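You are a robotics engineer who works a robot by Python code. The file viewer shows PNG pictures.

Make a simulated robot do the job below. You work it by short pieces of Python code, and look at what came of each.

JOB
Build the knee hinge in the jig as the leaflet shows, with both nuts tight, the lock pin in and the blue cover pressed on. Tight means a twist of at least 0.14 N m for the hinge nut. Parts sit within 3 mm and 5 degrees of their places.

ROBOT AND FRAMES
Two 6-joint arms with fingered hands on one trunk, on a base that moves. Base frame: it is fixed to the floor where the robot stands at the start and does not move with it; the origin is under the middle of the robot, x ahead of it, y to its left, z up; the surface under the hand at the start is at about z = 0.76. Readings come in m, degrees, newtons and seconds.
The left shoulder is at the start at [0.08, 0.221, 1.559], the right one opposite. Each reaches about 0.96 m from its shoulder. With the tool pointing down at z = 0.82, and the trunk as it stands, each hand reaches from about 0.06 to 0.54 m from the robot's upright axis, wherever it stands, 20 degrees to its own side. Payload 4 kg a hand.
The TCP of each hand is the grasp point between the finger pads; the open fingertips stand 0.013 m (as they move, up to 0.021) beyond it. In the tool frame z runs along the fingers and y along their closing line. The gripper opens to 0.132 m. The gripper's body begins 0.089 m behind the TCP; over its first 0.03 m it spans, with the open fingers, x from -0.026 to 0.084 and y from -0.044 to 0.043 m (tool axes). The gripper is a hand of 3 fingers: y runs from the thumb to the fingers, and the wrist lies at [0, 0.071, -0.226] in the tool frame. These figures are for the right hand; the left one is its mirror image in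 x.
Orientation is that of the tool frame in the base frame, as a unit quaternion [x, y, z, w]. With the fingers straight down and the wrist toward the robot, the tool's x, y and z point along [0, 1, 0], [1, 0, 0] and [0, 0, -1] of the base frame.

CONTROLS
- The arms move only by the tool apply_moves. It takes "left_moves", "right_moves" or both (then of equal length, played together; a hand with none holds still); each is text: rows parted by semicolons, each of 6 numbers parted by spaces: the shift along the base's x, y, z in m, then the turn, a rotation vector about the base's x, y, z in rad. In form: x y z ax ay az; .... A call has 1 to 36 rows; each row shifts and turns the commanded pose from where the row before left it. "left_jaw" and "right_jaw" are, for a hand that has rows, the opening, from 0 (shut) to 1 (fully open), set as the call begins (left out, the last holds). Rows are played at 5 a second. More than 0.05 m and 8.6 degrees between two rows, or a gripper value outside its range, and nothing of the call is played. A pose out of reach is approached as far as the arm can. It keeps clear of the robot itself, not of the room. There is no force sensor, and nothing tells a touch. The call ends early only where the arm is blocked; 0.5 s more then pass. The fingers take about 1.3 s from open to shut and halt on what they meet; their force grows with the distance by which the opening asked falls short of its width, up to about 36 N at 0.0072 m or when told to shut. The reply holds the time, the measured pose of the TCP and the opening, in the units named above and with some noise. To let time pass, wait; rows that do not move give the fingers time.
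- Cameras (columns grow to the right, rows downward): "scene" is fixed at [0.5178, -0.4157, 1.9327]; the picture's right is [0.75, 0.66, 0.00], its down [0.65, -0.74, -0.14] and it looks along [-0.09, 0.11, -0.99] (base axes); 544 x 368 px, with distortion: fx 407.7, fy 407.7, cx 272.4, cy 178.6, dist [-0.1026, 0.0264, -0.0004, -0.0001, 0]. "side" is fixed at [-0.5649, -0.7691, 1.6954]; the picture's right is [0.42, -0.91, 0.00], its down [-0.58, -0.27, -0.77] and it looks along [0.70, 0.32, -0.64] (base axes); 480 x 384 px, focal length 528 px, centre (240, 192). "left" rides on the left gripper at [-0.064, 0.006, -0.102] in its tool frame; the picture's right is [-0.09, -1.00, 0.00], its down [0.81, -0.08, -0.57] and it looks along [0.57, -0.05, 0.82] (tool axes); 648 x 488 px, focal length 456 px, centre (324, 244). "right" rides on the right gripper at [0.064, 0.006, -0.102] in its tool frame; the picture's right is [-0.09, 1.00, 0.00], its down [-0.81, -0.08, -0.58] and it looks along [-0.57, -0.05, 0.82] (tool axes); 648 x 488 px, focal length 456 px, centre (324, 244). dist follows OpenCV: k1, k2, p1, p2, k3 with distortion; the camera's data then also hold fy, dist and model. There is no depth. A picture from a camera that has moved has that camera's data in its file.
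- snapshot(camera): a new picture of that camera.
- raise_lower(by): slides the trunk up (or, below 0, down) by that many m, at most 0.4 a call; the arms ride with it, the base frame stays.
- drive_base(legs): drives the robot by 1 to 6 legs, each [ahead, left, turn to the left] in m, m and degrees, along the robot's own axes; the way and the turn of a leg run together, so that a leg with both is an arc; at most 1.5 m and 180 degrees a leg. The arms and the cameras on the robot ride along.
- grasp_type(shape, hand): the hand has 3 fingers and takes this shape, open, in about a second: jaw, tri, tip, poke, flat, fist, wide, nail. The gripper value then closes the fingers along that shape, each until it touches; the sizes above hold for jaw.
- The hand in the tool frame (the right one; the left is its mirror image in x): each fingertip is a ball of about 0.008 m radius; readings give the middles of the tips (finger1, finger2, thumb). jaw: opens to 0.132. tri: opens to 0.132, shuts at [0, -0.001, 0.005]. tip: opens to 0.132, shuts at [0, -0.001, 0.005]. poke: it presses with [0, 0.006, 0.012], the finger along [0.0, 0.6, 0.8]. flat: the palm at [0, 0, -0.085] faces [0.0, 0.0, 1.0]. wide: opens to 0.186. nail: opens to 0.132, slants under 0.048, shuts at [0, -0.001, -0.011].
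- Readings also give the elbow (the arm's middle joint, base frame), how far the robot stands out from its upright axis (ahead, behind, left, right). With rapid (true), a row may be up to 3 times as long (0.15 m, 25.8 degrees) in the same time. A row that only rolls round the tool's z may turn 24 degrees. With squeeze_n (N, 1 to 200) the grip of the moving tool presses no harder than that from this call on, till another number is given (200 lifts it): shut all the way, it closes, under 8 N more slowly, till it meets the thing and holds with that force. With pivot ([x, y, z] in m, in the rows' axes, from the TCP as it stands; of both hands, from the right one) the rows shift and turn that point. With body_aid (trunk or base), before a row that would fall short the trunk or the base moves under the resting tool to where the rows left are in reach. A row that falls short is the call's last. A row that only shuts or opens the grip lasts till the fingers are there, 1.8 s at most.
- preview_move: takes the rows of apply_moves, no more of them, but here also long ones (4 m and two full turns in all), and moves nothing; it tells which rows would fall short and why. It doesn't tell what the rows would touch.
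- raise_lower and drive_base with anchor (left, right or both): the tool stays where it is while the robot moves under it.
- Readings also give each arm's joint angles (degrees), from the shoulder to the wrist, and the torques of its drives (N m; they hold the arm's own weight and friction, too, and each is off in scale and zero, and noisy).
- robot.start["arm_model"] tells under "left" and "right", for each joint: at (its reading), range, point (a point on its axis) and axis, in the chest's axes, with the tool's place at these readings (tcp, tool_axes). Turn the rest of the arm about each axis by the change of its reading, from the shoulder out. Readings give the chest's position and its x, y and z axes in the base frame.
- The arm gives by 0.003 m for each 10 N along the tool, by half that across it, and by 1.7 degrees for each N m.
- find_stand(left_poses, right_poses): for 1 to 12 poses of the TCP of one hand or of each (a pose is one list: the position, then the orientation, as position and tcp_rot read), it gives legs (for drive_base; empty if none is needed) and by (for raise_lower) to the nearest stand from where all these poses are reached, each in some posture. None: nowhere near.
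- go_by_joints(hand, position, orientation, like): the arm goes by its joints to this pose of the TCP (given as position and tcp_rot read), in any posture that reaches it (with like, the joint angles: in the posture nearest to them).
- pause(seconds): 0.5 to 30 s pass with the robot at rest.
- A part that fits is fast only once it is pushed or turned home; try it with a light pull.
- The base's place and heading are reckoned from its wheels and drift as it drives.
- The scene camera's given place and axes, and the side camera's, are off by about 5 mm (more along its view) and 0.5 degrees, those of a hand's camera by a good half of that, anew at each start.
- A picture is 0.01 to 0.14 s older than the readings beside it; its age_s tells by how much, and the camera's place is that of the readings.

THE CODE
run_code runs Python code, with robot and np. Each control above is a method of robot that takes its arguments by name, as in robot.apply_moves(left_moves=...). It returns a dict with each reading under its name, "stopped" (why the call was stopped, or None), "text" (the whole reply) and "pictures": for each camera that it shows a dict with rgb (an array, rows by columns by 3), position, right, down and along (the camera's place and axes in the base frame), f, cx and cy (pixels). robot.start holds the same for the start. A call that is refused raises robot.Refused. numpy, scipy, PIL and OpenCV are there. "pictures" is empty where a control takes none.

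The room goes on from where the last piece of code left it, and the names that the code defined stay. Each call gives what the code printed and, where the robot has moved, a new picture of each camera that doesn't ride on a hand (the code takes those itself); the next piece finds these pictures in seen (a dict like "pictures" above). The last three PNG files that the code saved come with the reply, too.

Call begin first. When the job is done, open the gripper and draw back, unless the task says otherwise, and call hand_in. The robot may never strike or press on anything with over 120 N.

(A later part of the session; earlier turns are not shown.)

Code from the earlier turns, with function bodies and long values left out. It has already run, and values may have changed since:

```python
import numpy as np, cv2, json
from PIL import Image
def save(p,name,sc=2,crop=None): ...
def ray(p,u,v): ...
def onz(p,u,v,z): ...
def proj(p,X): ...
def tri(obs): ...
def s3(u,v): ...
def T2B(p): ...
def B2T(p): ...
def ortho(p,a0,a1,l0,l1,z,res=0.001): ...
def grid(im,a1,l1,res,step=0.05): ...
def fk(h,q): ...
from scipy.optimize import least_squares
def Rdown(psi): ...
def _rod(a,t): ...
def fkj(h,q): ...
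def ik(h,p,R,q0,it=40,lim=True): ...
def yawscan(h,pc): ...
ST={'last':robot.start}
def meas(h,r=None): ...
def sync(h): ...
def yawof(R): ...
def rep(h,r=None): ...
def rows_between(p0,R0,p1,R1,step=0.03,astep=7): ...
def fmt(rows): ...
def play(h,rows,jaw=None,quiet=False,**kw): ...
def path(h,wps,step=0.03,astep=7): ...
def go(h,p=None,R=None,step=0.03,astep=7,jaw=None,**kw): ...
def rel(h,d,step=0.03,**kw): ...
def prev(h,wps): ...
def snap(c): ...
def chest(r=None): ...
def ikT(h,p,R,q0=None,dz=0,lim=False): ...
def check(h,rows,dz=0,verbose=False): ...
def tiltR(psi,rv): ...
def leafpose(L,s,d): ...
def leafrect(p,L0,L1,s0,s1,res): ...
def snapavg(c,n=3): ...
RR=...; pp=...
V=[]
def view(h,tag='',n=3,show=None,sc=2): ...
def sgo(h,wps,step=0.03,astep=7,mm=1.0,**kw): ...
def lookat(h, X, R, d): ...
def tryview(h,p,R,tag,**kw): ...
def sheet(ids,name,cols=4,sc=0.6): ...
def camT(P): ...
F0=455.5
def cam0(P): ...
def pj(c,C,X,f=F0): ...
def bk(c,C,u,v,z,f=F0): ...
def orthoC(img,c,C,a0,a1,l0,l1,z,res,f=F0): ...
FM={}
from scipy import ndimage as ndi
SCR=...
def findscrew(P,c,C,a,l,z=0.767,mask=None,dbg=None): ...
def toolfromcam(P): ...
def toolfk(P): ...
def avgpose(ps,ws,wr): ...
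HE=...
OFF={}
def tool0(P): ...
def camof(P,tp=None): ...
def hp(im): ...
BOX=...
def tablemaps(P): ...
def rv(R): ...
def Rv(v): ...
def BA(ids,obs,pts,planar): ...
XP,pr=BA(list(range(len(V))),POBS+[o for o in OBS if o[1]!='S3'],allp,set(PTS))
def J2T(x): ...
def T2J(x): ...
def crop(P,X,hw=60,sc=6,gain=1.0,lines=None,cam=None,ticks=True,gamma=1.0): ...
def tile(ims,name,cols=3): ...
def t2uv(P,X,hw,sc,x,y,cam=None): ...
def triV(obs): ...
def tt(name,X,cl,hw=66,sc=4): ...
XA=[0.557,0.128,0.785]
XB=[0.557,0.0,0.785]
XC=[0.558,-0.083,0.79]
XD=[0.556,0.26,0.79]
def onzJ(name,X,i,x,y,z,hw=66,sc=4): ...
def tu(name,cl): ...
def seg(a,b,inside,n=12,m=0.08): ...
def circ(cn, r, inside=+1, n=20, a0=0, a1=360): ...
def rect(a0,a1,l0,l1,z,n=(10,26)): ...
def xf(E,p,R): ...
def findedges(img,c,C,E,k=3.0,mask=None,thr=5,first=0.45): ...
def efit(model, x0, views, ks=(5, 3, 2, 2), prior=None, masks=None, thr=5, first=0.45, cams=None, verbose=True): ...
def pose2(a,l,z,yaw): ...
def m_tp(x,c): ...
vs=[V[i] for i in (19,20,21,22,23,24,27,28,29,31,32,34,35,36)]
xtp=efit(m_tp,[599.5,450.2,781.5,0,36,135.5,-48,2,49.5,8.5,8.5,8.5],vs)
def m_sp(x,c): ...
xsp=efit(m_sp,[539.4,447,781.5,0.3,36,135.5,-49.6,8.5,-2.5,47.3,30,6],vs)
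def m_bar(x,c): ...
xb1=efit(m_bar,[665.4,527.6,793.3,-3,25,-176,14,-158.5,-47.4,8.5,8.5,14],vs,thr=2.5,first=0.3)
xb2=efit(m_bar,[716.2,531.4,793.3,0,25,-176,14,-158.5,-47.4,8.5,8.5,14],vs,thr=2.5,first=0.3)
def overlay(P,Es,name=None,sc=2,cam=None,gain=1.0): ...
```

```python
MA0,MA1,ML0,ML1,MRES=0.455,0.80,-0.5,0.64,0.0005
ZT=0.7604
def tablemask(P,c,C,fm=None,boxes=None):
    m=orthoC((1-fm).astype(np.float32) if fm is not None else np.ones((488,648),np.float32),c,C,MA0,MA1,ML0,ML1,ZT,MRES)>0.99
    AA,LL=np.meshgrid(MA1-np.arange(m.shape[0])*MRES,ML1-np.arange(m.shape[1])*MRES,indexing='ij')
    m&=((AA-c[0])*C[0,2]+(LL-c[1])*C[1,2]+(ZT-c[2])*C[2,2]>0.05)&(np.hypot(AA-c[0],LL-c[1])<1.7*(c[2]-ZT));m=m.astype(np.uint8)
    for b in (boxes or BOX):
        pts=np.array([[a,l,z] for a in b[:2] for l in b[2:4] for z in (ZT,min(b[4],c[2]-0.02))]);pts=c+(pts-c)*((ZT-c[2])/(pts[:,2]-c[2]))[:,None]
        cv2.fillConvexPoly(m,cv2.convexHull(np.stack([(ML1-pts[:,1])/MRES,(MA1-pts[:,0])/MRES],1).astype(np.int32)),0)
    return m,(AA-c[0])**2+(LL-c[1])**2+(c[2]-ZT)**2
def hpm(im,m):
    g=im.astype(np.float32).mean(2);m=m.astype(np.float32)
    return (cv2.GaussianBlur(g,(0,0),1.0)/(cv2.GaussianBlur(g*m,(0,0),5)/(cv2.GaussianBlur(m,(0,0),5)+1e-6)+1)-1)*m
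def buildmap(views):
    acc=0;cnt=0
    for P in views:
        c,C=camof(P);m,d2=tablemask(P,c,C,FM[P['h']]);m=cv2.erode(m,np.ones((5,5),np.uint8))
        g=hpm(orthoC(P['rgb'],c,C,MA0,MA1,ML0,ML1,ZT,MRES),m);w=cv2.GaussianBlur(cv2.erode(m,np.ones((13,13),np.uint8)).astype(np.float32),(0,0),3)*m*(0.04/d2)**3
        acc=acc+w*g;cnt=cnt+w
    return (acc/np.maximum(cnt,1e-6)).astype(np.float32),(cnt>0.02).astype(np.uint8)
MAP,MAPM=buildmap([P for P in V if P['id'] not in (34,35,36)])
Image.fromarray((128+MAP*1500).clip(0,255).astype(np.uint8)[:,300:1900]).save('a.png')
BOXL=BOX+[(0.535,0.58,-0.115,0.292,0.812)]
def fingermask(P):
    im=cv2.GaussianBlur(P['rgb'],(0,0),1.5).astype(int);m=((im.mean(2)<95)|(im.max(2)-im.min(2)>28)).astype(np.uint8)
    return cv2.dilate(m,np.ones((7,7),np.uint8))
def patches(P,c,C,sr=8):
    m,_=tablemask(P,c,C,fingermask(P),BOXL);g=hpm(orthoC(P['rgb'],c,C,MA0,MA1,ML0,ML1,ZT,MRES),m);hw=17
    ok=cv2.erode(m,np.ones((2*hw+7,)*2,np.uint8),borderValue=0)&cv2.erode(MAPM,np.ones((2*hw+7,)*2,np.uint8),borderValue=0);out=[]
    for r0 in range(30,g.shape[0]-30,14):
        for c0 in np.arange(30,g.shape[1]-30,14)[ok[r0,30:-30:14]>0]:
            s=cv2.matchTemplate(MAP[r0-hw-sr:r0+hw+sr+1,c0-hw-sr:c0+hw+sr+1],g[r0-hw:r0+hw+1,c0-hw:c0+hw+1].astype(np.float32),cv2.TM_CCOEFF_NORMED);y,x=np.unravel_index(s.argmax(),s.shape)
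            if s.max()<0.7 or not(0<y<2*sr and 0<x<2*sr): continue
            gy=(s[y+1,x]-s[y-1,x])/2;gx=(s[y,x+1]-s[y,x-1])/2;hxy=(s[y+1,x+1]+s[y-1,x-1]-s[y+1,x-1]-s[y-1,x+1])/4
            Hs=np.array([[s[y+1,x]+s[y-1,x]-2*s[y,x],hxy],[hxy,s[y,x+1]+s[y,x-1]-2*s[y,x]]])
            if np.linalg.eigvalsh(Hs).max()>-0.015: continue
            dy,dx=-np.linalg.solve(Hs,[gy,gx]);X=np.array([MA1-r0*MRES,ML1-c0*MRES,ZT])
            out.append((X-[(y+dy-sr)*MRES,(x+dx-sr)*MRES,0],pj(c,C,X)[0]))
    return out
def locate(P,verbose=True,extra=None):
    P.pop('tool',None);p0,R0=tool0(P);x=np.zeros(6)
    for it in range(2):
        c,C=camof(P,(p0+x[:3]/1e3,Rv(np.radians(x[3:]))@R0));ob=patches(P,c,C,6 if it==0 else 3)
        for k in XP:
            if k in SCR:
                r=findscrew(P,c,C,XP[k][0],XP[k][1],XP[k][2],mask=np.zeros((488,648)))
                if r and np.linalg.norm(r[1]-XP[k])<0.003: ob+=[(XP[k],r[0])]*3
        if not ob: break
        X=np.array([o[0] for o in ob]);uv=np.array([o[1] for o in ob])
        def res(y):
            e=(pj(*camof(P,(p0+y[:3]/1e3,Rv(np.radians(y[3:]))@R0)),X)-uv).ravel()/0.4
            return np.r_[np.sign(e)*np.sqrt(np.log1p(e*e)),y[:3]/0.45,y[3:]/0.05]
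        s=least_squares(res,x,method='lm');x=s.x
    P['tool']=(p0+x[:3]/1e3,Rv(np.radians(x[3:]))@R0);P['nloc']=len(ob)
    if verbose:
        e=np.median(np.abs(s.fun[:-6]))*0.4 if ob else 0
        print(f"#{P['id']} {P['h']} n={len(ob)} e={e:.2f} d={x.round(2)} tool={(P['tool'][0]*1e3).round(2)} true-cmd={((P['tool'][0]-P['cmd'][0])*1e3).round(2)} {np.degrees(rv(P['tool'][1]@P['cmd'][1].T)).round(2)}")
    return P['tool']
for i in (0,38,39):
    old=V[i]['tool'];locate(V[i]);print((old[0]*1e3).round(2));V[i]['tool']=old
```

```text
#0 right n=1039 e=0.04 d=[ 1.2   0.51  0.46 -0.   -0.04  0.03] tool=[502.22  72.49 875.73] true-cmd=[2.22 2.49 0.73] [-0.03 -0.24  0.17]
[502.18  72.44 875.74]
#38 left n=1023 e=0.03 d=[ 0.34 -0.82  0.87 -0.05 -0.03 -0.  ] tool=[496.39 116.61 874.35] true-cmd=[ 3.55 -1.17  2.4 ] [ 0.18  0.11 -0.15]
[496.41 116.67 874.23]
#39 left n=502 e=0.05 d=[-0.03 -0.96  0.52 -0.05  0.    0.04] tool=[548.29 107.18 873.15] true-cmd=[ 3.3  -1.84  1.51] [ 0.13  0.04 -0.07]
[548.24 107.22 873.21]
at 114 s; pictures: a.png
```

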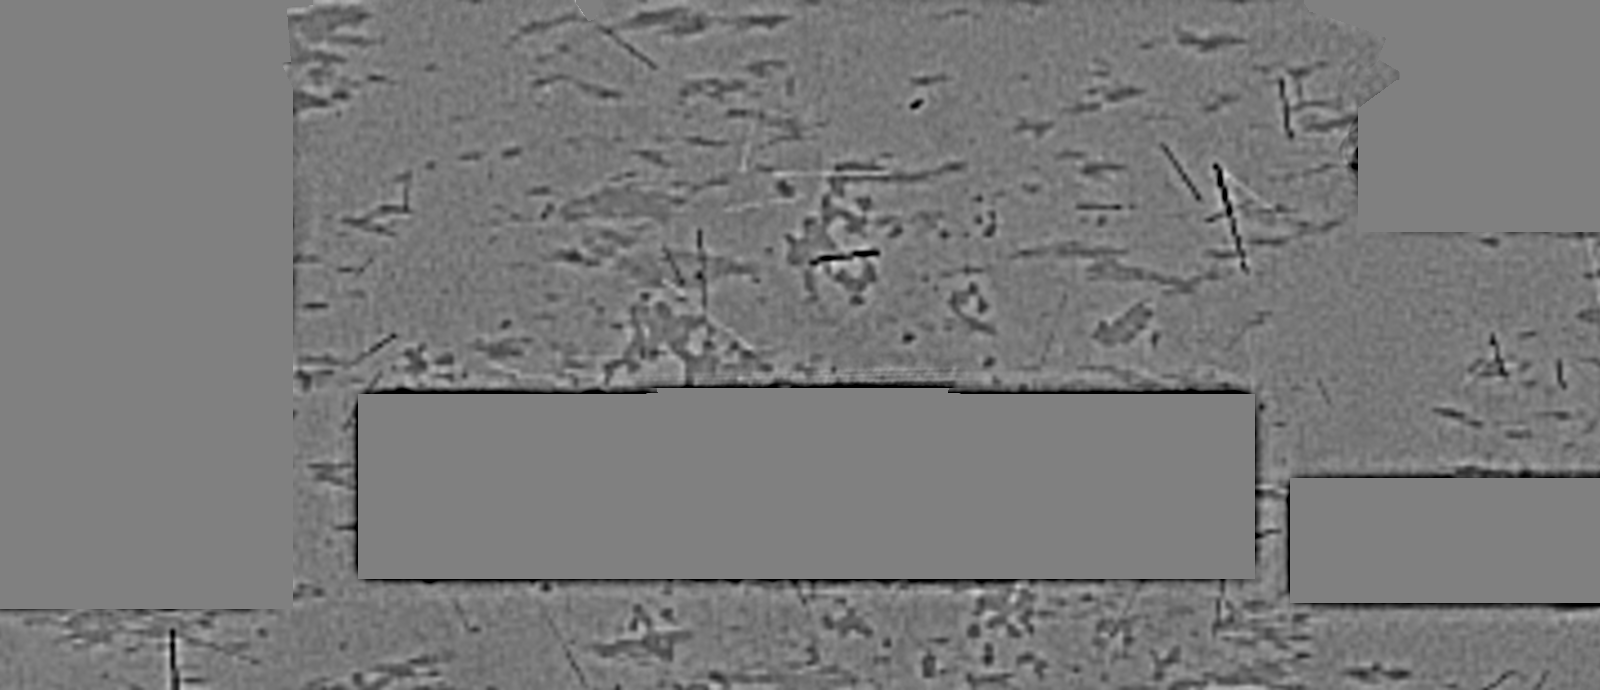

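```python
def look(h,tag='',show=None,sc=2,n=3,verbose=True):
    P=view(h,tag,n,show,sc);P['off']=OFF[h].copy();locate(P,verbose);return P
def grip(h,w,**kw):
    r=play(h,[np.zeros(6)]*kw.pop('n',1),jaw=np.clip(w/0.132,0,1),**kw);print('  tips',np.array(r[h+'_fingertips']).round(4).tolist());return r
sgo('left',[((0.55,0.10,0.86),-120),((0.555,0.07,0.84),-60),((0.555,0.066,0.835),0)])
look('left')
grip('left',0.046);look('left',show='a.png')
for d in [(0.0005,0,0),(0.0005,0,0),(-0.0005,0,0),(-0.0005,0,0),(0,0.0005,0),(0,0.0005,0),(0,-0.0005,0),(0,-0.0005,0),(0,0,-0.001),(0,0,-0.005),(0,0,0.001),(0,0,0.005)]:
    rel('left',d,quiet=True);print(np.array(d)*1e3,end=' ');look('left',n=2)
```

```text
l t=120.1 p=[0.5563 0.0643 0.8363] yaw=-0.0 z=[-0.004  0.002 -1.   ] err_mm=[ 1.3 -1.7  1.3] err_deg=[ 0.1  0.2 -0. ] w=0.1319 q=[ -31   14    0   58   20 -107   31] ch=1.559 stop=None
#40 left n=389 e=0.06 d=[ 0.46 -0.44  0.07 -0.06  0.02  0.09] tool=[557.79  65.2  836.17] true-cmd=[ 2.79 -0.8   1.17] [-0.03  0.35 -0.04]
l t=121.9 p=[0.5563 0.064  0.8365] yaw=-0.1 z=[-0.006  0.001 -1.   ] err_mm=[ 1.3 -2.   1.5] err_deg=[ 0.   0.4 -0.1] w=0.0374 q=[ -31   14    0   58   20 -107   31] ch=1.559 stop=None
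  tips [[-0.0121, 0.0257, 0.0043], [0.0116, 0.0254, 0.0039], [-0.0001, -0.0232, 0.0017]]
#41 left n=206 e=0.06 d=[ 0.56 -0.69  0.33  0.   -0.01  0.13] tool=[557.88  64.82 836.53] true-cmd=[ 2.88 -1.18  1.53] [ 0.05  0.37 -0.03]
[0.5 0.  0. ] #42 left n=216 e=0.07 d=[ 0.11 -0.7  -0.16  0.01  0.05 -0.  ] tool=[558.84  65.24 835.98] true-cmd=[ 3.34 -0.76  0.98] [ 0.05  0.38 -0.04]
[0.5 0.  0. ] #43 left n=214 e=0.07 d=[-0.08 -0.69 -0.19  0.01  0.04  0.  ] tool=[558.99  65.29 835.95] true-cmd=[ 2.99 -0.71  0.95] [ 0.06  0.37 -0.03]
[-0.5  0.   0. ] #44 left n=214 e=0.07 d=[ 0.15 -0.7  -0.18  0.01  0.04  0.  ] tool=[558.96  65.27 835.96] true-cmd=[ 3.46 -0.73  0.96] [ 0.06  0.37 -0.03]
[-0.5  0.   0. ] #45 left n=215 e=0.06 d=[-0.29 -0.8   0.31 -0.04  0.01  0.03] tool=[557.9   65.1  836.36] true-cmd=[ 2.9  -0.9   1.36] [ 0.06  0.37 -0.02]
[0.  0.5 0. ] #46 left n=212 e=0.07 d=[-0.35 -1.09  0.33 -0.05  0.01  0.04] tool=[557.77  65.07 836.38] true-cmd=[ 2.77 -1.43  1.38] [ 0.06  0.38 -0.02]
[0.  0.5 0. ] #47 left n=215 e=0.07 d=[ 0.09 -1.03  0.39  0.02  0.03  0.04] tool=[557.75  66.08 836.16] true-cmd=[ 2.75 -0.92  1.16] [ 0.06  0.39 -0.03]
[ 0.  -0.5  0. ] #48 left n=218 e=0.06 d=[ 0.16 -0.94  0.6   0.03  0.05  0.04] tool=[557.94  65.79 836.56] true-cmd=[ 2.94 -0.71  1.56] [ 0.05  0.36 -0.02]
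[ 0.  -0.5  0. ] #49 left n=216 e=0.07 d=[ 0.09 -0.72  0.63  0.05  0.01  0.04] tool=[557.77  65.71 836.59] true-cmd=[ 2.77 -0.29  1.59] [ 0.05  0.37 -0.03]
[ 0.  0. -1.] #50 left n=210 e=0.07 d=[ 0.14 -0.53  0.01  0.03 -0.    0.06] tool=[558.24  65.07 835.59] true-cmd=[ 3.24 -0.93  1.59] [ 0.06  0.39 -0.04]
[ 0.  0. -5.] #51 left n=194 e=0.08 d=[-0.02 -0.52  0.23 -0.04  0.02  0.06] tool=[558.52  65.18 830.83] true-cmd=[ 3.52 -0.82  1.83] [ 0.06  0.37 -0.04]
[0. 0. 1.] #52 left n=195 e=0.07 d=[-0.08 -0.61 -0.23 -0.04  0.02  0.06] tool=[558.39  64.98 830.89] true-cmd=[ 3.39 -1.02  0.89] [ 0.05  0.36 -0.03]
[0. 0. 5.] #53 left n=218 e=0.06 d=[ 0.28 -0.91  0.51 -0.05  0.03  0.01] tool=[558.04  64.72 836.7 ] true-cmd=[ 3.04 -1.28  1.7 ] [ 0.06  0.35 -0.01]
at 128 s; pictures: scene, side, a.png
```

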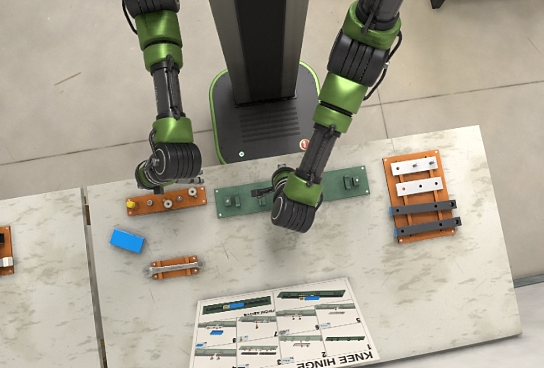

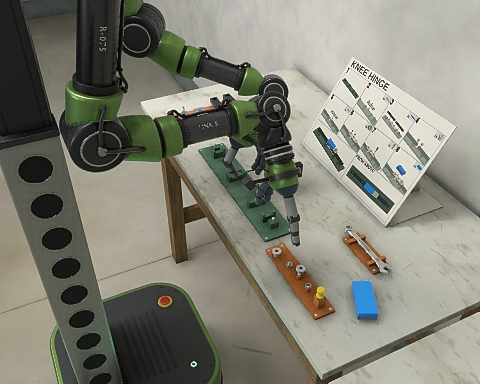

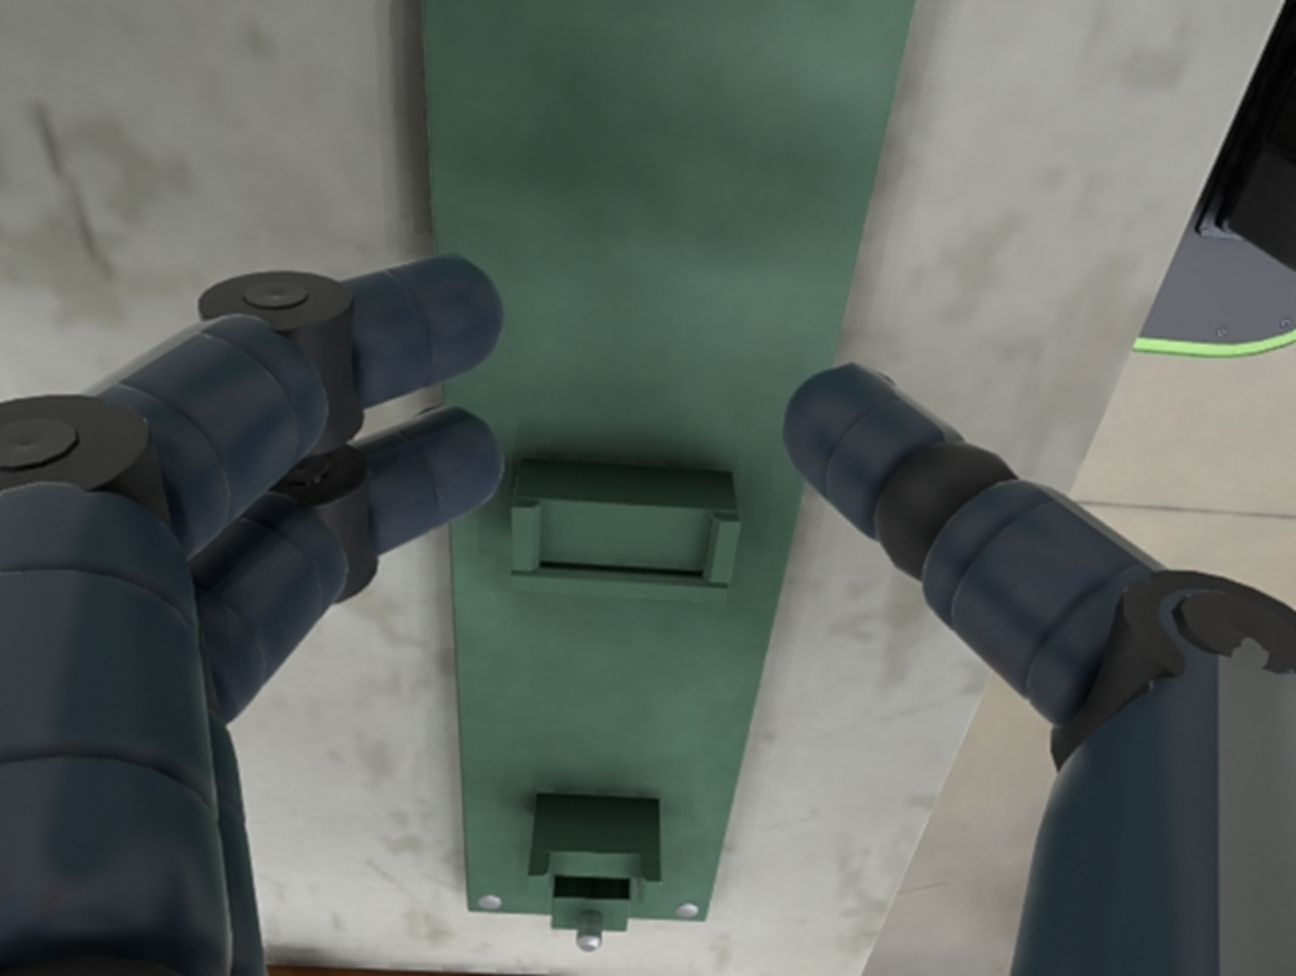

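```python
r=robot.pause(seconds=1.0);ST['last']=r;print(r['left_width'],r['left_fingertips'])
p,R=lookat('right',(0.557,0.066,0.85),tiltR(165,[40,0,0]),0.24);print(p)
sgo('right',[((0.52,-0.16,0.90),tiltR(140,[10,0,0])),(p,R)])
P=look('right',show='a.png')
grip('left',0.036,n=4);P=look('right',show='b.png');PL=look('left',show='c.png')
```

```text
0.0451 [[-0.0119, 0.0309, 0.0055], [0.012, 0.031, 0.005], [0.0, -0.0319, 0.0043]]
[ 0.5324 -0.0476  0.8784]
NOT PLAYED right worst margin (np.float64(-9.9), 'row', 13, 'of', 14, 'j', 6, array([   8.,  -21.,    0.,   95.,   41.,  -42., -182.])) end [   8.  -21.    0.   95.   41.  -42. -182.]

Traceback (most recent call last):
  File "code28", line 4, in <module>
    sgo('right',[((0.52,-0.16,0.90),tiltR(140,[10,0,0])),(p,R)])
    ~~~^^^^^^^^^^^^^^^^^^^^^^^^^^^^^^^^^^^^^^^^^^^^^^^^^^^^^^^^^
  File "code12", line 16, in sgo
    print('NOT PLAYED',f.getvalue());raise RuntimeError('limit')
                                     ^^^^^^^^^^^^^^^^^^^^^^^^^^^
RuntimeError: limit
at 129 s; pictures: scene, side
```

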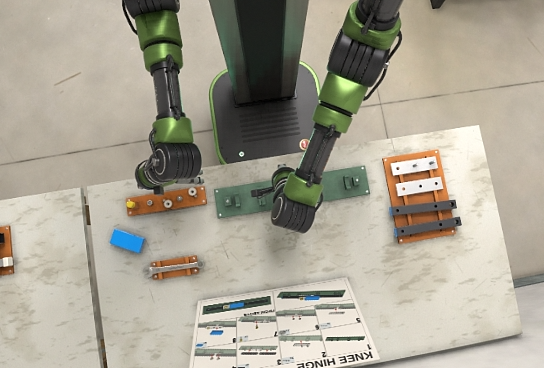

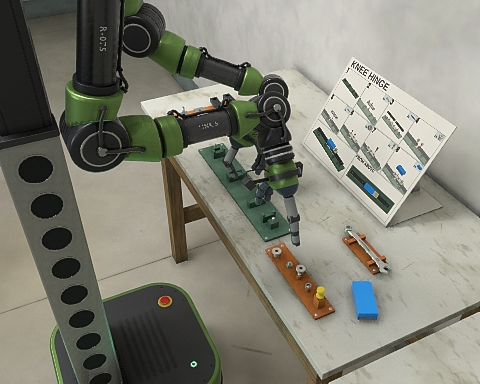

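```python
def sideview(P,xpl,res=0.0002,y0=-0.07,y1=0.07,z0=-0.06,z1=0.03):
    t,Rc=HE[P['h']];Y=np.arange(y0,y1,res);Z=np.arange(z0,z1,res);ZZ,YY=np.meshgrid(Z,Y,indexing='ij')
    uv=pj(t,Rc,np.stack([np.full(ZZ.size,xpl),YY.ravel(),ZZ.ravel()],1)).astype(np.float32)
    im=cv2.remap(P['rgb'],uv[:,0].reshape(ZZ.shape),uv[:,1].reshape(ZZ.shape),cv2.INTER_CUBIC);im=(255*(im/255.)**0.6).astype(np.uint8)
    for y in np.arange(-0.06,0.061,0.01): cv2.line(im,(int((y-y0)/res),0),(int((y-y0)/res),im.shape[0]),(255,255,0) if abs(y)>1e-6 else (255,0,0),1)
    for z in np.arange(-0.05,0.021,0.01): cv2.line(im,(0,int((z-z0)/res)),(im.shape[1],int((z-z0)/res)),(255,255,0) if abs(z)>1e-6 else (255,0,0),1)
    for tp in P['tips']:
        if abs(tp[0]-xpl)<0.005: cv2.circle(im,(int((tp[1]-y0)/res),int((tp[2]-z0)/res)),int(0.008/res),(255,0,255),1)
    return im
ims=[]
P=look('left');ims+=[sideview(P,-0.012),sideview(P,0)]
grip('left',0.036,n=6);P=look('left',show='b.png');ims+=[sideview(P,-0.012),sideview(P,0)]
grip('left',0.024,n=6);P=look('left');ims+=[sideview(P,-0.012),sideview(P,0)]
tile(ims,'a.png',2)
```

```text
#54 left n=218 e=0.06 d=[ 0.35 -0.93  0.66 -0.01  0.05  0.08] tool=[558.24  64.65 836.9 ] true-cmd=[ 3.24 -1.35  1.9 ] [ 0.05  0.36 -0.03]
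l t=130.7 p=[0.5574 0.0652 0.8362] yaw=-0.2 z=[-0.004  0.002 -1.   ] err_mm=[ 2.4 -0.8  1.2] err_deg=[ 0.1  0.2 -0.2] w=0.0345 q=[ -31   14    0   58   20 -107   31] ch=1.559 stop=None
  tips [[-0.0116, 0.0252, 0.0059], [0.0117, 0.0249, 0.0057], [0.0002, -0.0275, 0.0036]]
#55 left n=202 e=0.07 d=[ 0.31 -0.91  0.64 -0.01  0.04  0.07] tool=[558.19  64.69 836.88] true-cmd=[ 3.19 -1.31  1.88] [ 0.05  0.36 -0.03]
l t=132.3 p=[0.5574 0.0652 0.8362] yaw=-0.2 z=[-0.004  0.002 -1.   ] err_mm=[ 2.4 -0.8  1.2] err_deg=[ 0.1  0.2 -0.2] w=0.0247 q=[ -31   14    0   58   20 -107   31] ch=1.559 stop=None
  tips [[-0.0117, 0.0201, 0.0047], [0.0126, 0.0205, 0.0046], [0.0, -0.0206, 0.0036]]
#56 left n=188 e=0.07 d=[ 0.28 -0.91  0.63 -0.01  0.03  0.06] tool=[558.16  64.69 836.87] true-cmd=[ 3.16 -1.31  1.87] [ 0.05  0.35 -0.05]
at 132 s; pictures: scene, side, b.png, a.png
```

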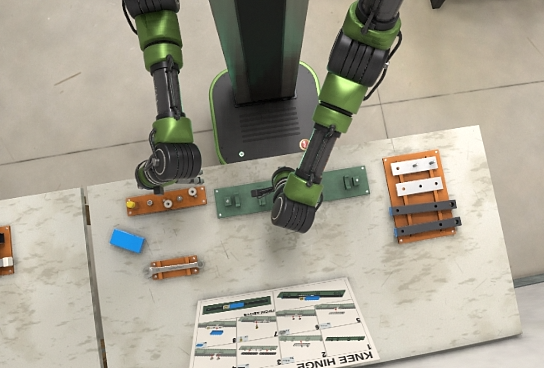

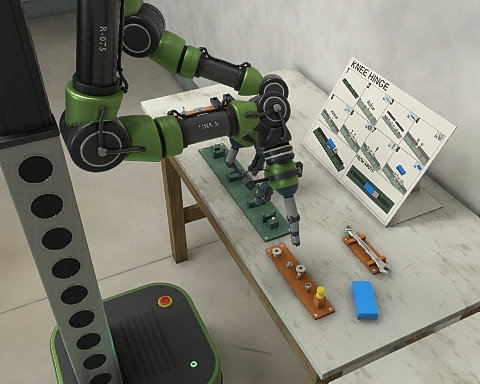

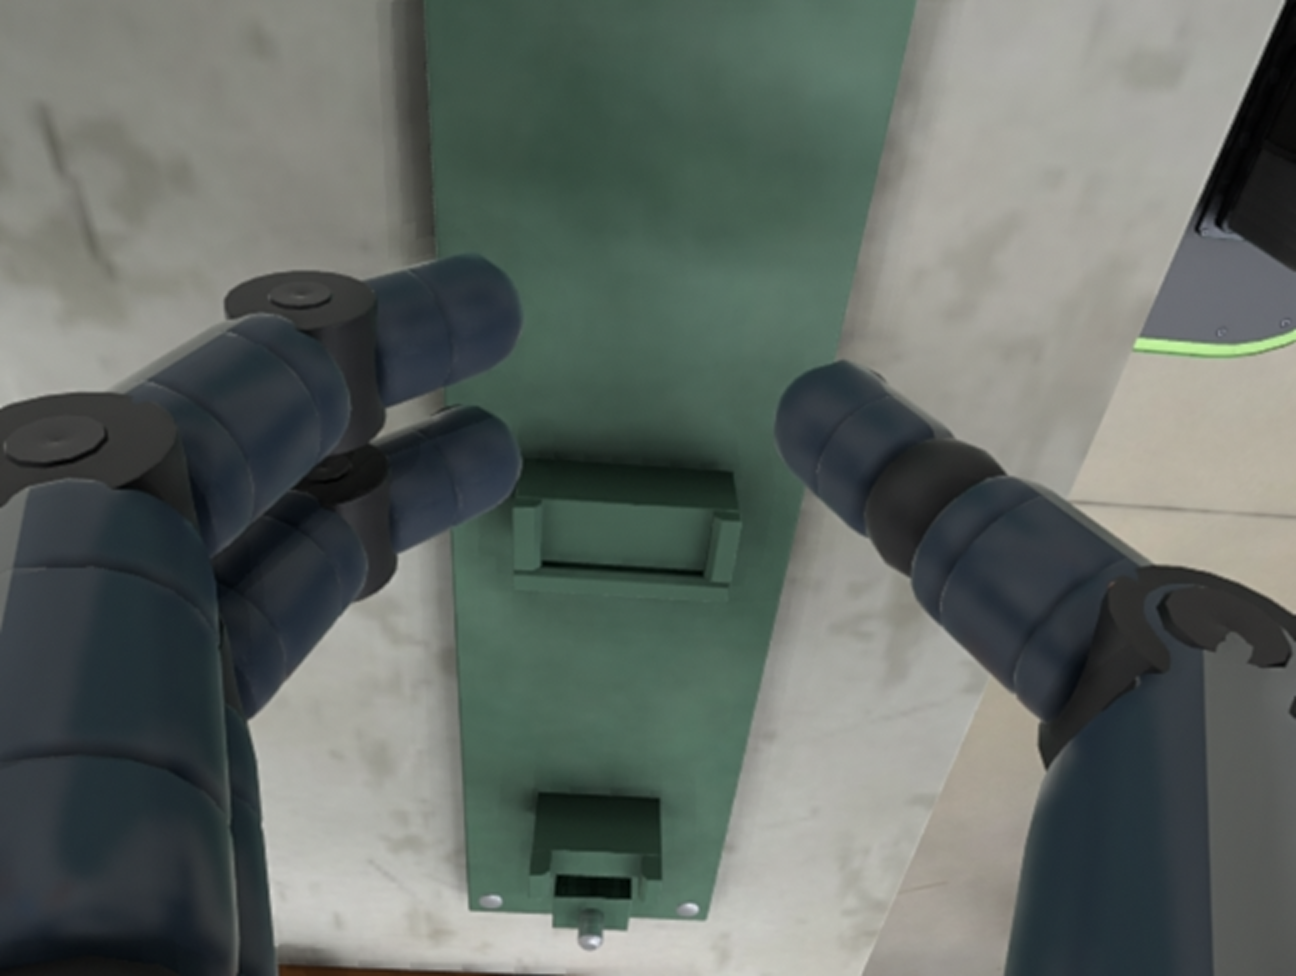

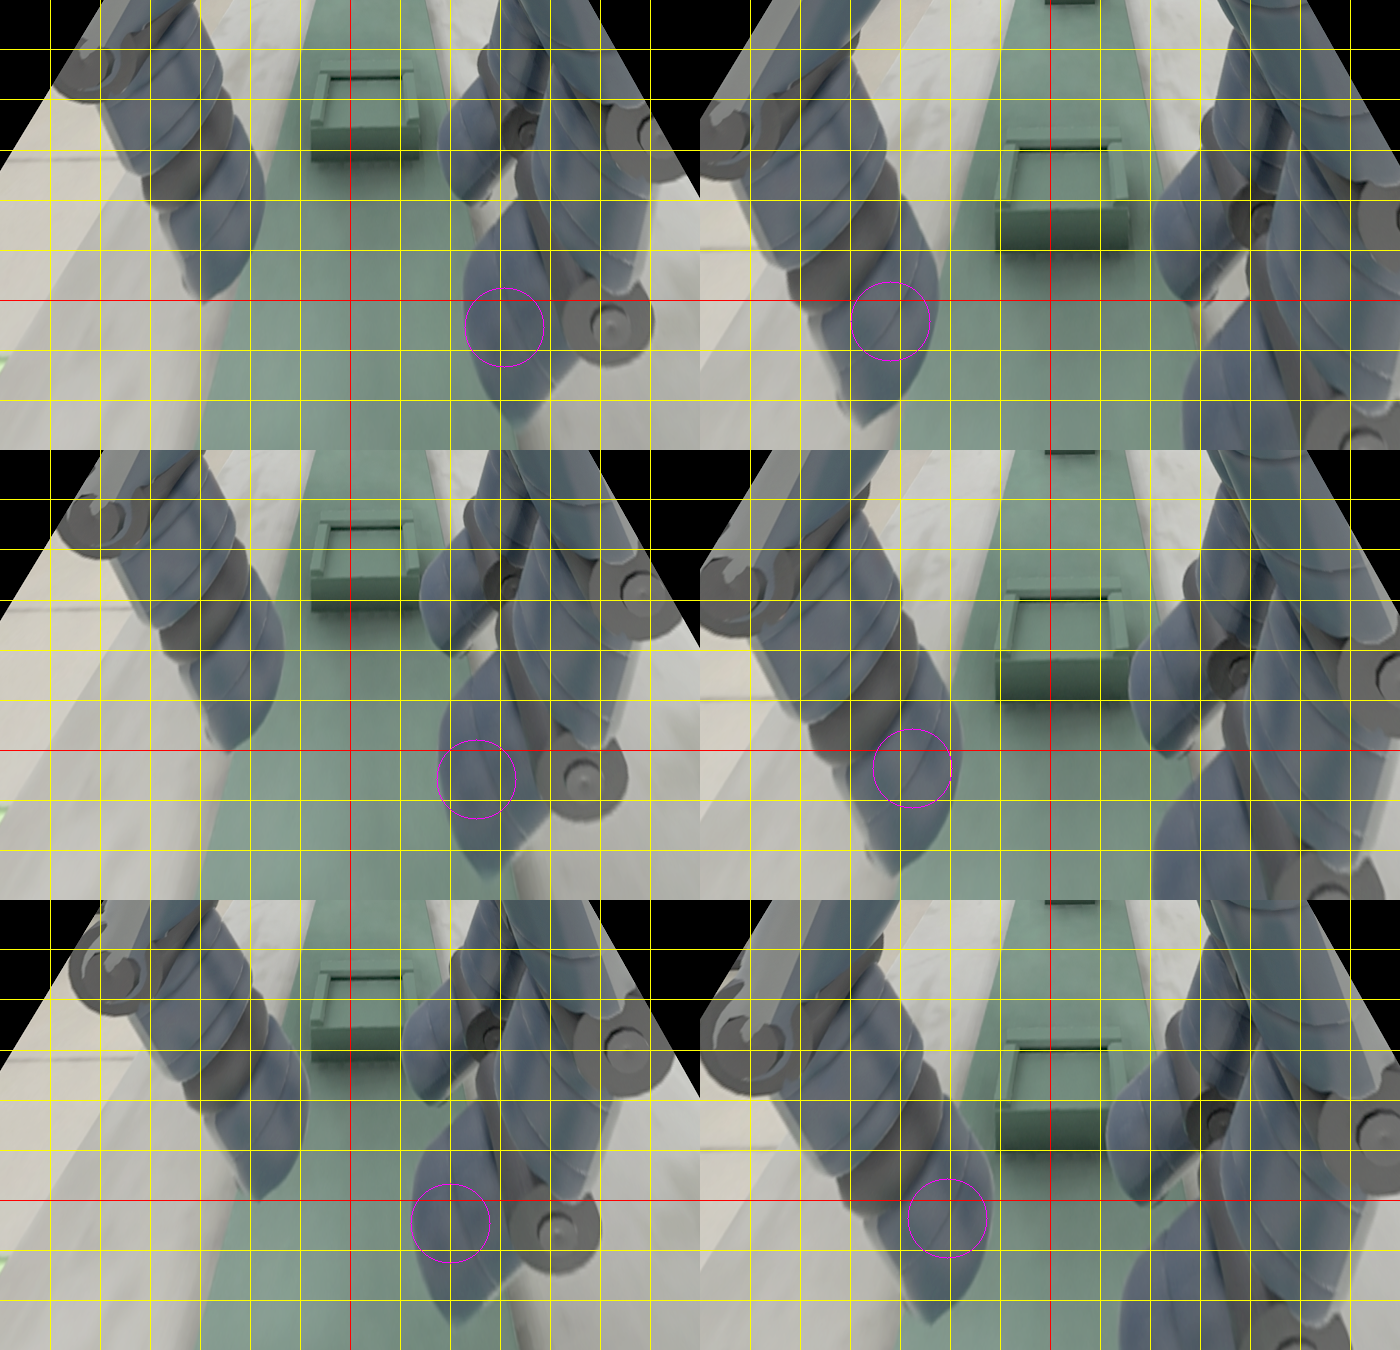

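```python
E_SP=m_sp([0,0,0,0,35.9,134.9,-49.5,8.4,-2.5,47.5,30.75,5.96],0)
E_TP=m_tp([0,0,0,0,36,135.1,-47.5,2.5,49.5,8.2,8.2,8.2],0)
E_BAR=m_bar([0,0,0,0,23.2,-175.6,13.2,-158,-47,8.1,8.0,13.2],0)
def fitpart(E,p0,R0,views,sp=(5,5,0.3),sr=(0.1,0.1,3),ks=(6,4,2,2),masks=None,cams=None,**kw):
    p0=np.array(p0,float)
    mod=lambda x,c: xf(E,p0+x[:3]/1e3,Rv(np.radians(x[3:]))@R0)
    masks=masks or [handmask(P) for P in views]
    x=efit(mod,np.zeros(6),views,ks,np.r_[sp,sr],masks,cams=cams,**kw)
    return p0+x[:3]/1e3,Rv(np.radians(x[3:]))@R0
def handmask(P,grow=1.25):
    t,Rc=HE[P['h']];m=np.zeros((488,648),np.uint8)
    for j,tp in enumerate(P['tips']):
        tp=np.array(tp);sg=np.sign(tp[1]) if abs(tp[1])>0.002 else (1 if j<2 else -1)
        pts=[tp,tp+[0,0.013,-0.0195],tp+[0,0.022,-0.05],tp+[0,0.015,-0.085]] if j<2 else [tp,tp+[0,-0.024,-0.049],tp+[0,-0.015,-0.085]]
        for a,b in zip(pts[:-1],pts[1:]):
            for s in np.linspace(0,1,12):
                X=a+(b-a)*s;d=(X-t)@Rc[:,2]
                if d>0.02: cv2.circle(m,tuple(np.round(pj(t,Rc,X)[0]).astype(int).tolist()),int(F0*(0.0088 if j<2 else 0.0098)*grow/d),1,-1)
    return m
def Rz(d): return Rv([0,0,np.radians(d)])
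def gto(h,p,R=None,via=(),**kw):
    # go so that the true pose should be p (adds the mean command offset)
    return sgo(h,[(np.array(a)-OFF[h],b) for a,b in via]+[(np.array(p)-OFF[h],R)],**kw)
grip('left',0.043,n=4)
gto('left',(0.5392,0.450,0.835),0.37,via=[((0.55,0.2,0.845),0),((0.545,0.40,0.85),0)])
P=look('left')
pp,RR=fitpart(E_SP,(0.53923,0.44678,0.78221),Rz(0.37),[P])
im=overlay(P,[xf(E_SP,pp,RR)]);im[cv2.resize(handmask(P),None,fx=2,fy=2)>0,0]+=40;Image.fromarray(im).save('a.png')
```

```text
l t=133.7 p=[0.5574 0.0652 0.8362] yaw=-0.2 z=[-0.004  0.002 -1.   ] err_mm=[ 2.4 -0.8  1.2] err_deg=[ 0.1  0.2 -0.2] w=0.0434 q=[ -31   14    0   58   20 -107   31] ch=1.559 stop=None
  tips [[-0.0124, 0.0291, 0.0054], [0.0114, 0.0289, 0.0052], [-0.0004, -0.0314, 0.0039]]
NOT PLAYED left worst margin (np.float64(-2.2), 'row', 8, 'of', 14, 'j', 5, array([   3.,    1.,    0.,   76.,   -2., -117.,   -4.])) end [  24.    5.    0.   68.  -16. -111.  -24.]

Traceback (most recent call last):
  File "code30", line 26, in <module>
    gto('left',(0.5392,0.450,0.835),0.37,via=[((0.55,0.2,0.845),0),((0.545,0.40,0.85),0)])
    ~~~^^^^^^^^^^^^^^^^^^^^^^^^^^^^^^^^^^^^^^^^^^^^^^^^^^^^^^^^^^^^^^^^^^^^^^^^^^^^^^^^^^^
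  File "code30", line 24, in gto
    return sgo(h,[(np.array(a)-OFF[h],b) for a,b in via]+[(np.array(p)-OFF[h],R)],**kw)
  File "code12", line 16, in sgo
    print('NOT PLAYED',f.getvalue());raise RuntimeError('limit')
                                     ^^^^^^^^^^^^^^^^^^^^^^^^^^^
RuntimeError: limit
at 134 s; pictures: scene, side
```

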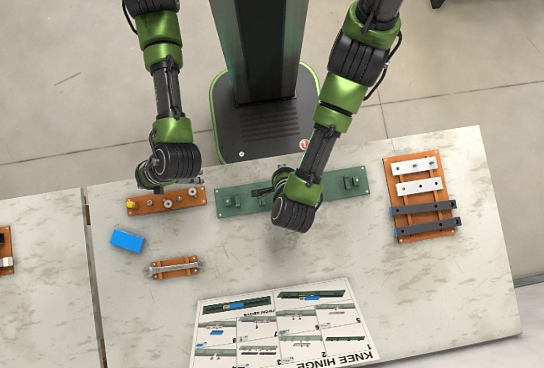

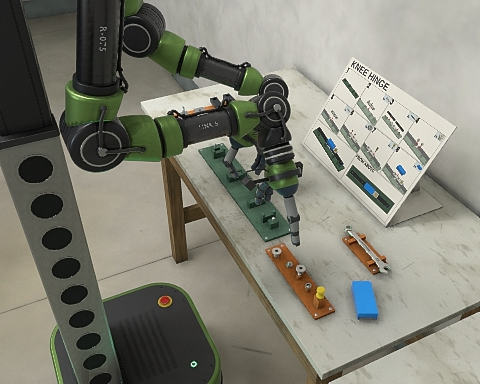

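```python
gto('left',(0.5392,0.450,0.835),0.37,via=[((0.60,0.2,0.84),0),((0.60,0.36,0.84),0)])
P=look('left')
pp,RR=fitpart(E_SP,(0.53923,0.44678,0.78221),Rz(0.37),[P])
im=overlay(P,[xf(E_SP,pp,RR)]);im[cv2.resize(handmask(P),None,fx=2,fy=2)>0,0]+=40;Image.fromarray(im).save('a.png')
```

```text
l t=137.3 p=[0.5397 0.4477 0.8353] yaw=0.4 z=[-0.003 -0.001 -1.   ] err_mm=[ 3.7 -2.   1. ] err_deg=[-0.1  0.2  0. ] w=0.0436 q=[  24    5    0   70  -16 -112  -24] ch=1.557 stop=None
#57 left n=3 e=0.03 d=[-0.02  0.33  0.27  0.01  0.   -0.  ] tool=[539.45 449.61 835.7 ] true-cmd=[ 3.39 -0.07  1.38] [0.04 0.18 0.04]
n 87 med px 0.13 inl 0.9 x [-0.18 -0.2  -0.01 -0.06  0.02  0.03] sd [0.02 0.09 0.13 0.05 0.06 0.03]
at 137 s; pictures: scene, side, a.png
```

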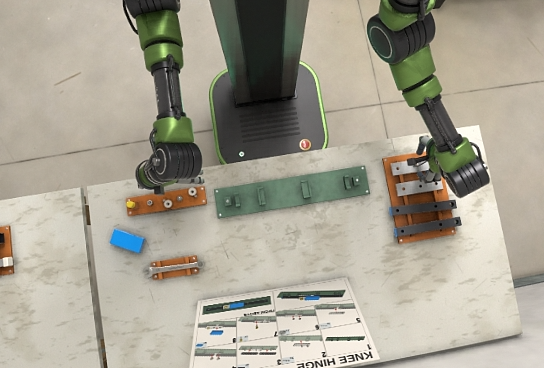

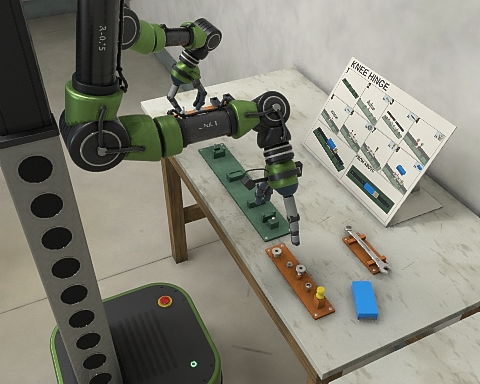

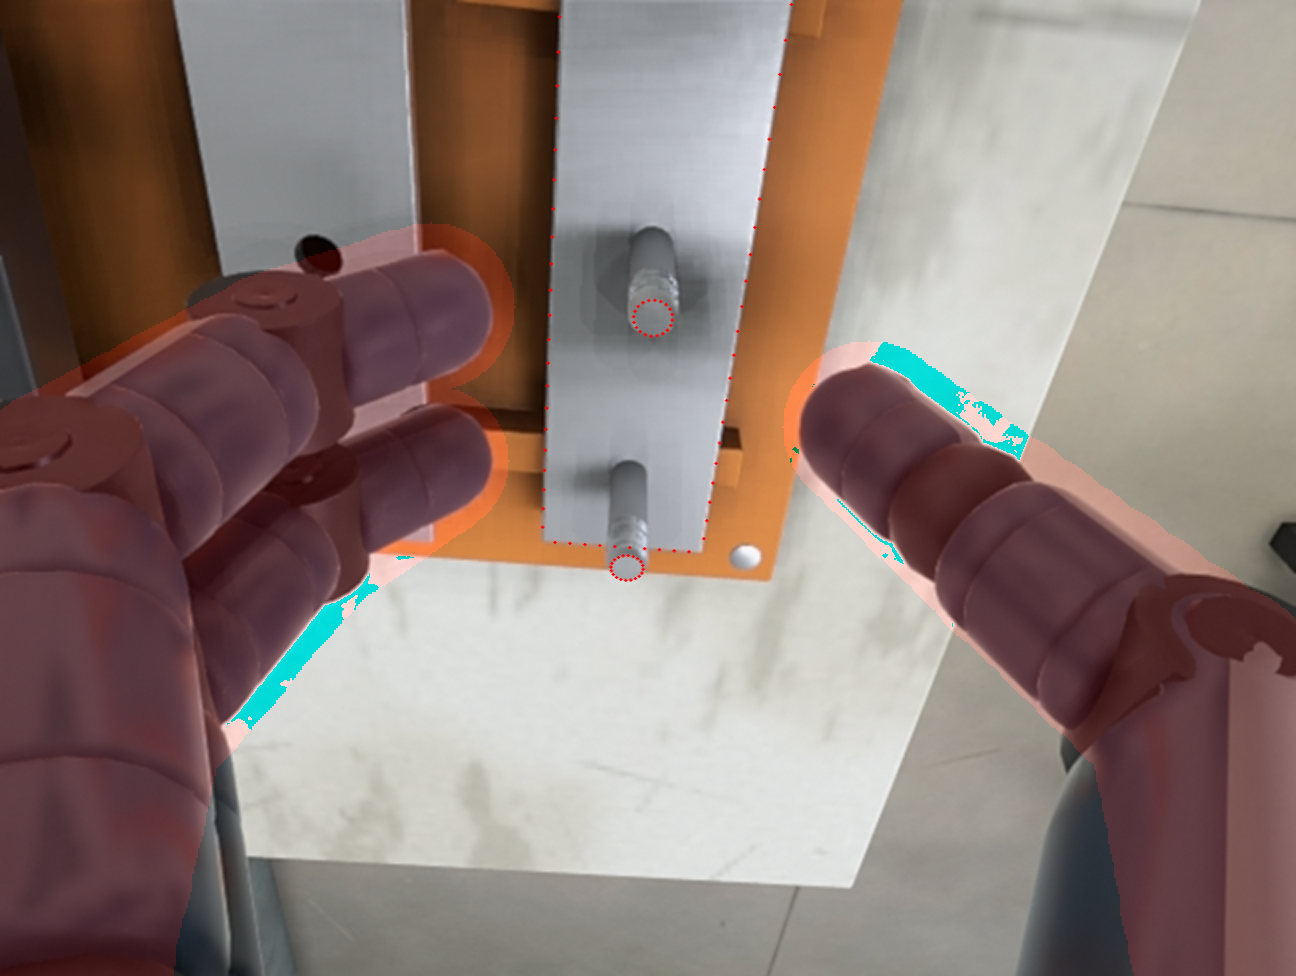

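```python
def intool(P,pp,RR):
    p,R=P['tool'];return R.T@(pp-p),R.T@RR
def relrep(P,pp,RR,name=''):
    p,R=P['tool'];a,b=intool(P,pp,RR)
    print(name,'part-tool(T) mm',((pp-p)*1e3).round(2),'in tool',(a*1e3).round(2),'part rot',np.degrees(rv(RR)).round(2),'tool yaw',round(yawof(R),2))
SP0=(np.array([0.53923,0.44678,0.78221]),Rz(0.37))
rel('left',(-0.0004,0,-0.036),step=0.012);P=look('left');pp,RR=fitpart(E_SP,*SP0,[P],sp=(5,5,1));relrep(P,pp,RR)
d=pp-P['tool'][0]
rel('left',(d[0],0,d[2]+0.002),step=0.004);P=look('left');pp,RR=fitpart(E_SP,*SP0,[P],sp=(5,5,1));relrep(P,pp,RR)
overlay(P,[xf(E_SP,pp,RR)],'a.png')
```

```text
l t=138.5 p=[0.5377 0.4483 0.8009] yaw=0.4 z=[-0.004  0.002 -1.   ] err_mm=[ 2.1 -1.3  2.6] err_deg=[0.1 0.2 0. ] w=0.0436 q=[  24    8    0   60  -15 -105  -22] ch=1.557 stop=None
#58 left n=3 e=0.04 d=[-0.08  0.47  0.5   0.01  0.   -0.  ] tool=[538.3  449.98 800.49] true-cmd=[2.64 0.31 2.17] [0.1  0.24 0.01]
n 83 med px 0.19 inl 0.9 x [-0.27 -0.04 -0.17 -0.01 -0.09 -0.04] sd [0.02 0.1  0.11 0.05 0.06 0.03]
 part-tool(T) mm [  0.66  -3.25 -18.45] in tool [-3.28  0.72 18.44] part rot [-0.02 -0.09  0.33] tool yaw 0.38
l t=139.8 p=[0.5389 0.4485 0.7844] yaw=0.4 z=[-0.004  0.002 -1.   ] err_mm=[ 2.6 -1.2  2.5] err_deg=[0.1 0.2 0. ] w=0.0436 q=[  24   10    0   54  -15 -101  -21] ch=1.557 stop=None
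#59 left n=3 e=0.04 d=[-0.56  0.05  0.24  0.    0.    0.01] tool=[538.72 449.6  783.95] true-cmd=[ 2.39 -0.08  2.09] [0.11 0.21 0.  ]
n 93 med px 0.21 inl 0.88 x [-0.26  0.29 -0.43  0.   -0.05 -0.04] sd [0.02 0.05 0.05 0.04 0.05 0.03]
 part-tool(T) mm [ 0.25 -2.54 -2.17] in tool [-2.54  0.24  2.17] part rot [ 0.   -0.05  0.33] tool yaw 0.37
at 140 s; pictures: scene, side, a.png
```

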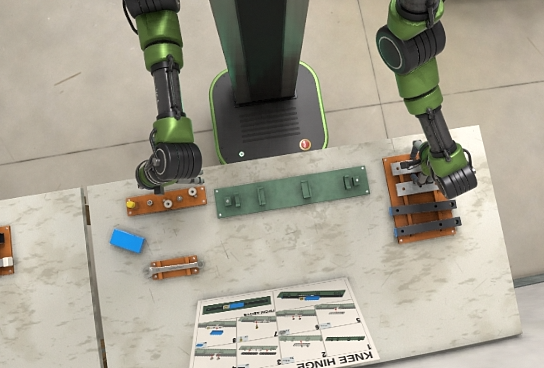

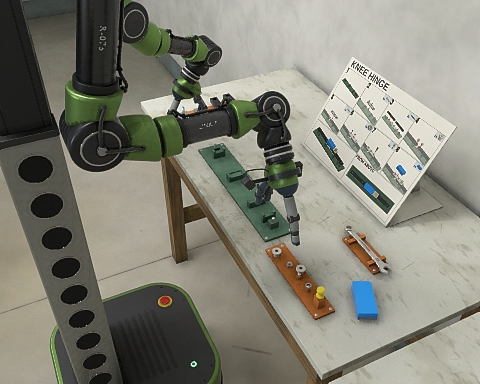

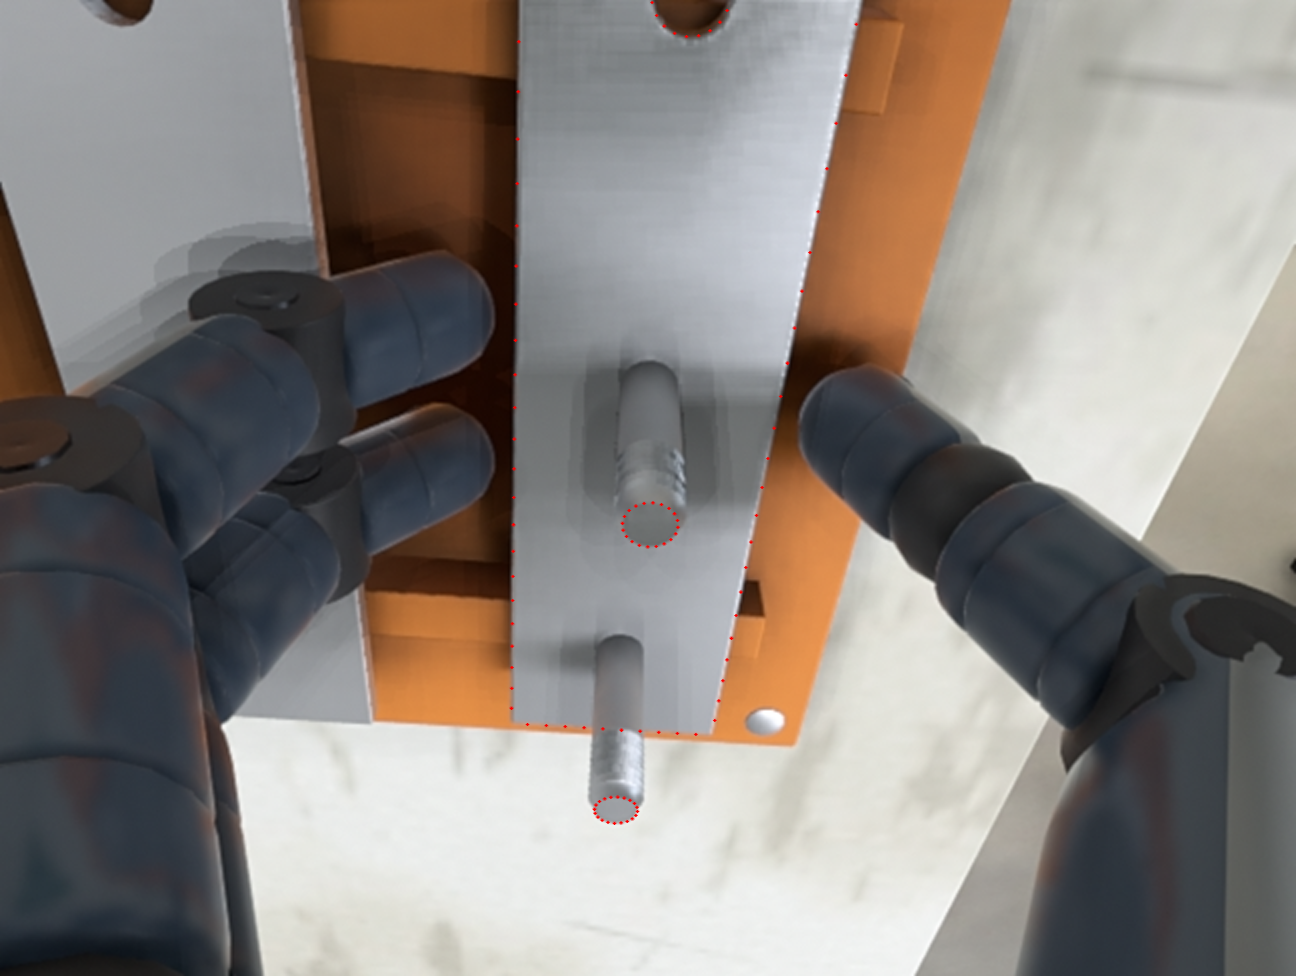

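```python
grip('left',0,n=6,squeeze_n=6);P=look('left');pp,RR=fitpart(E_SP,*SP0,[P],sp=(5,5,2),sr=(3,3,3));relrep(P,pp,RR)
grip('left',0,n=4,squeeze_n=15);P=look('left');pp,RR=fitpart(E_SP,pp,RR,[P],sp=(5,5,2),sr=(3,3,3));relrep(P,pp,RR)
overlay(P,[xf(E_SP,pp,RR)],'a.png')
```

```text
l t=141.7 p=[0.539  0.4497 0.7841] yaw=0.4 z=[-0.004  0.002 -1.   ] err_mm=[2.7 0.  2.2] err_deg=[0.1 0.2 0. ] w=0.0331 q=[  24   10    0   54  -15 -101  -21] ch=1.557 stop=None
  tips [[-0.0119, 0.0238, 0.0052], [0.0117, 0.0242, 0.0045], [-0.0004, -0.0245, 0.0033]]
#60 left n=3 e=0.01 d=[-0.02 -0.14 -0.16 -0.   -0.    0.  ] tool=[539.44 449.73 783.16] true-cmd=[3.12 0.05 1.29] [0.16 0.21 0.05]
n 81 med px 0.2 inl 0.9 x [-0.2   0.2  -0.36  0.09 -0.1   0.01] sd [0.02 0.05 0.06 0.04 0.06 0.03]
 part-tool(T) mm [-0.41 -2.75 -1.31] in tool [-2.75 -0.43  1.31] part rot [ 0.09 -0.1   0.38] tool yaw 0.42
l t=142.6 p=[0.539  0.4496 0.7839] yaw=0.4 z=[-0.004  0.002 -1.   ] err_mm=[ 2.7 -0.   2. ] err_deg=[0.1 0.2 0. ] w=0.0321 q=[  24   10    0   54  -15 -101  -21] ch=1.557 stop=None
  tips [[-0.0121, 0.0227, 0.0053], [0.012, 0.0228, 0.0048], [-0.0004, -0.0245, 0.0033]]
#61 left n=3 e=0.01 d=[ 0.   -0.16 -0.19 -0.   -0.    0.  ] tool=[539.42 449.7  783.03] true-cmd=[3.1  0.02 1.16] [0.16 0.19 0.05]
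n 80 med px 0.22 inl 0.86 x [ 0.13 -0.08  0.1  -0.03 -0.01 -0.02] sd [0.02 0.06 0.06 0.04 0.06 0.03]
 part-tool(T) mm [-0.27 -2.8  -1.08] in tool [-2.8  -0.29  1.07] part rot [ 0.05 -0.11  0.36] tool yaw 0.42
at 143 s; pictures: scene, side, a.png
```

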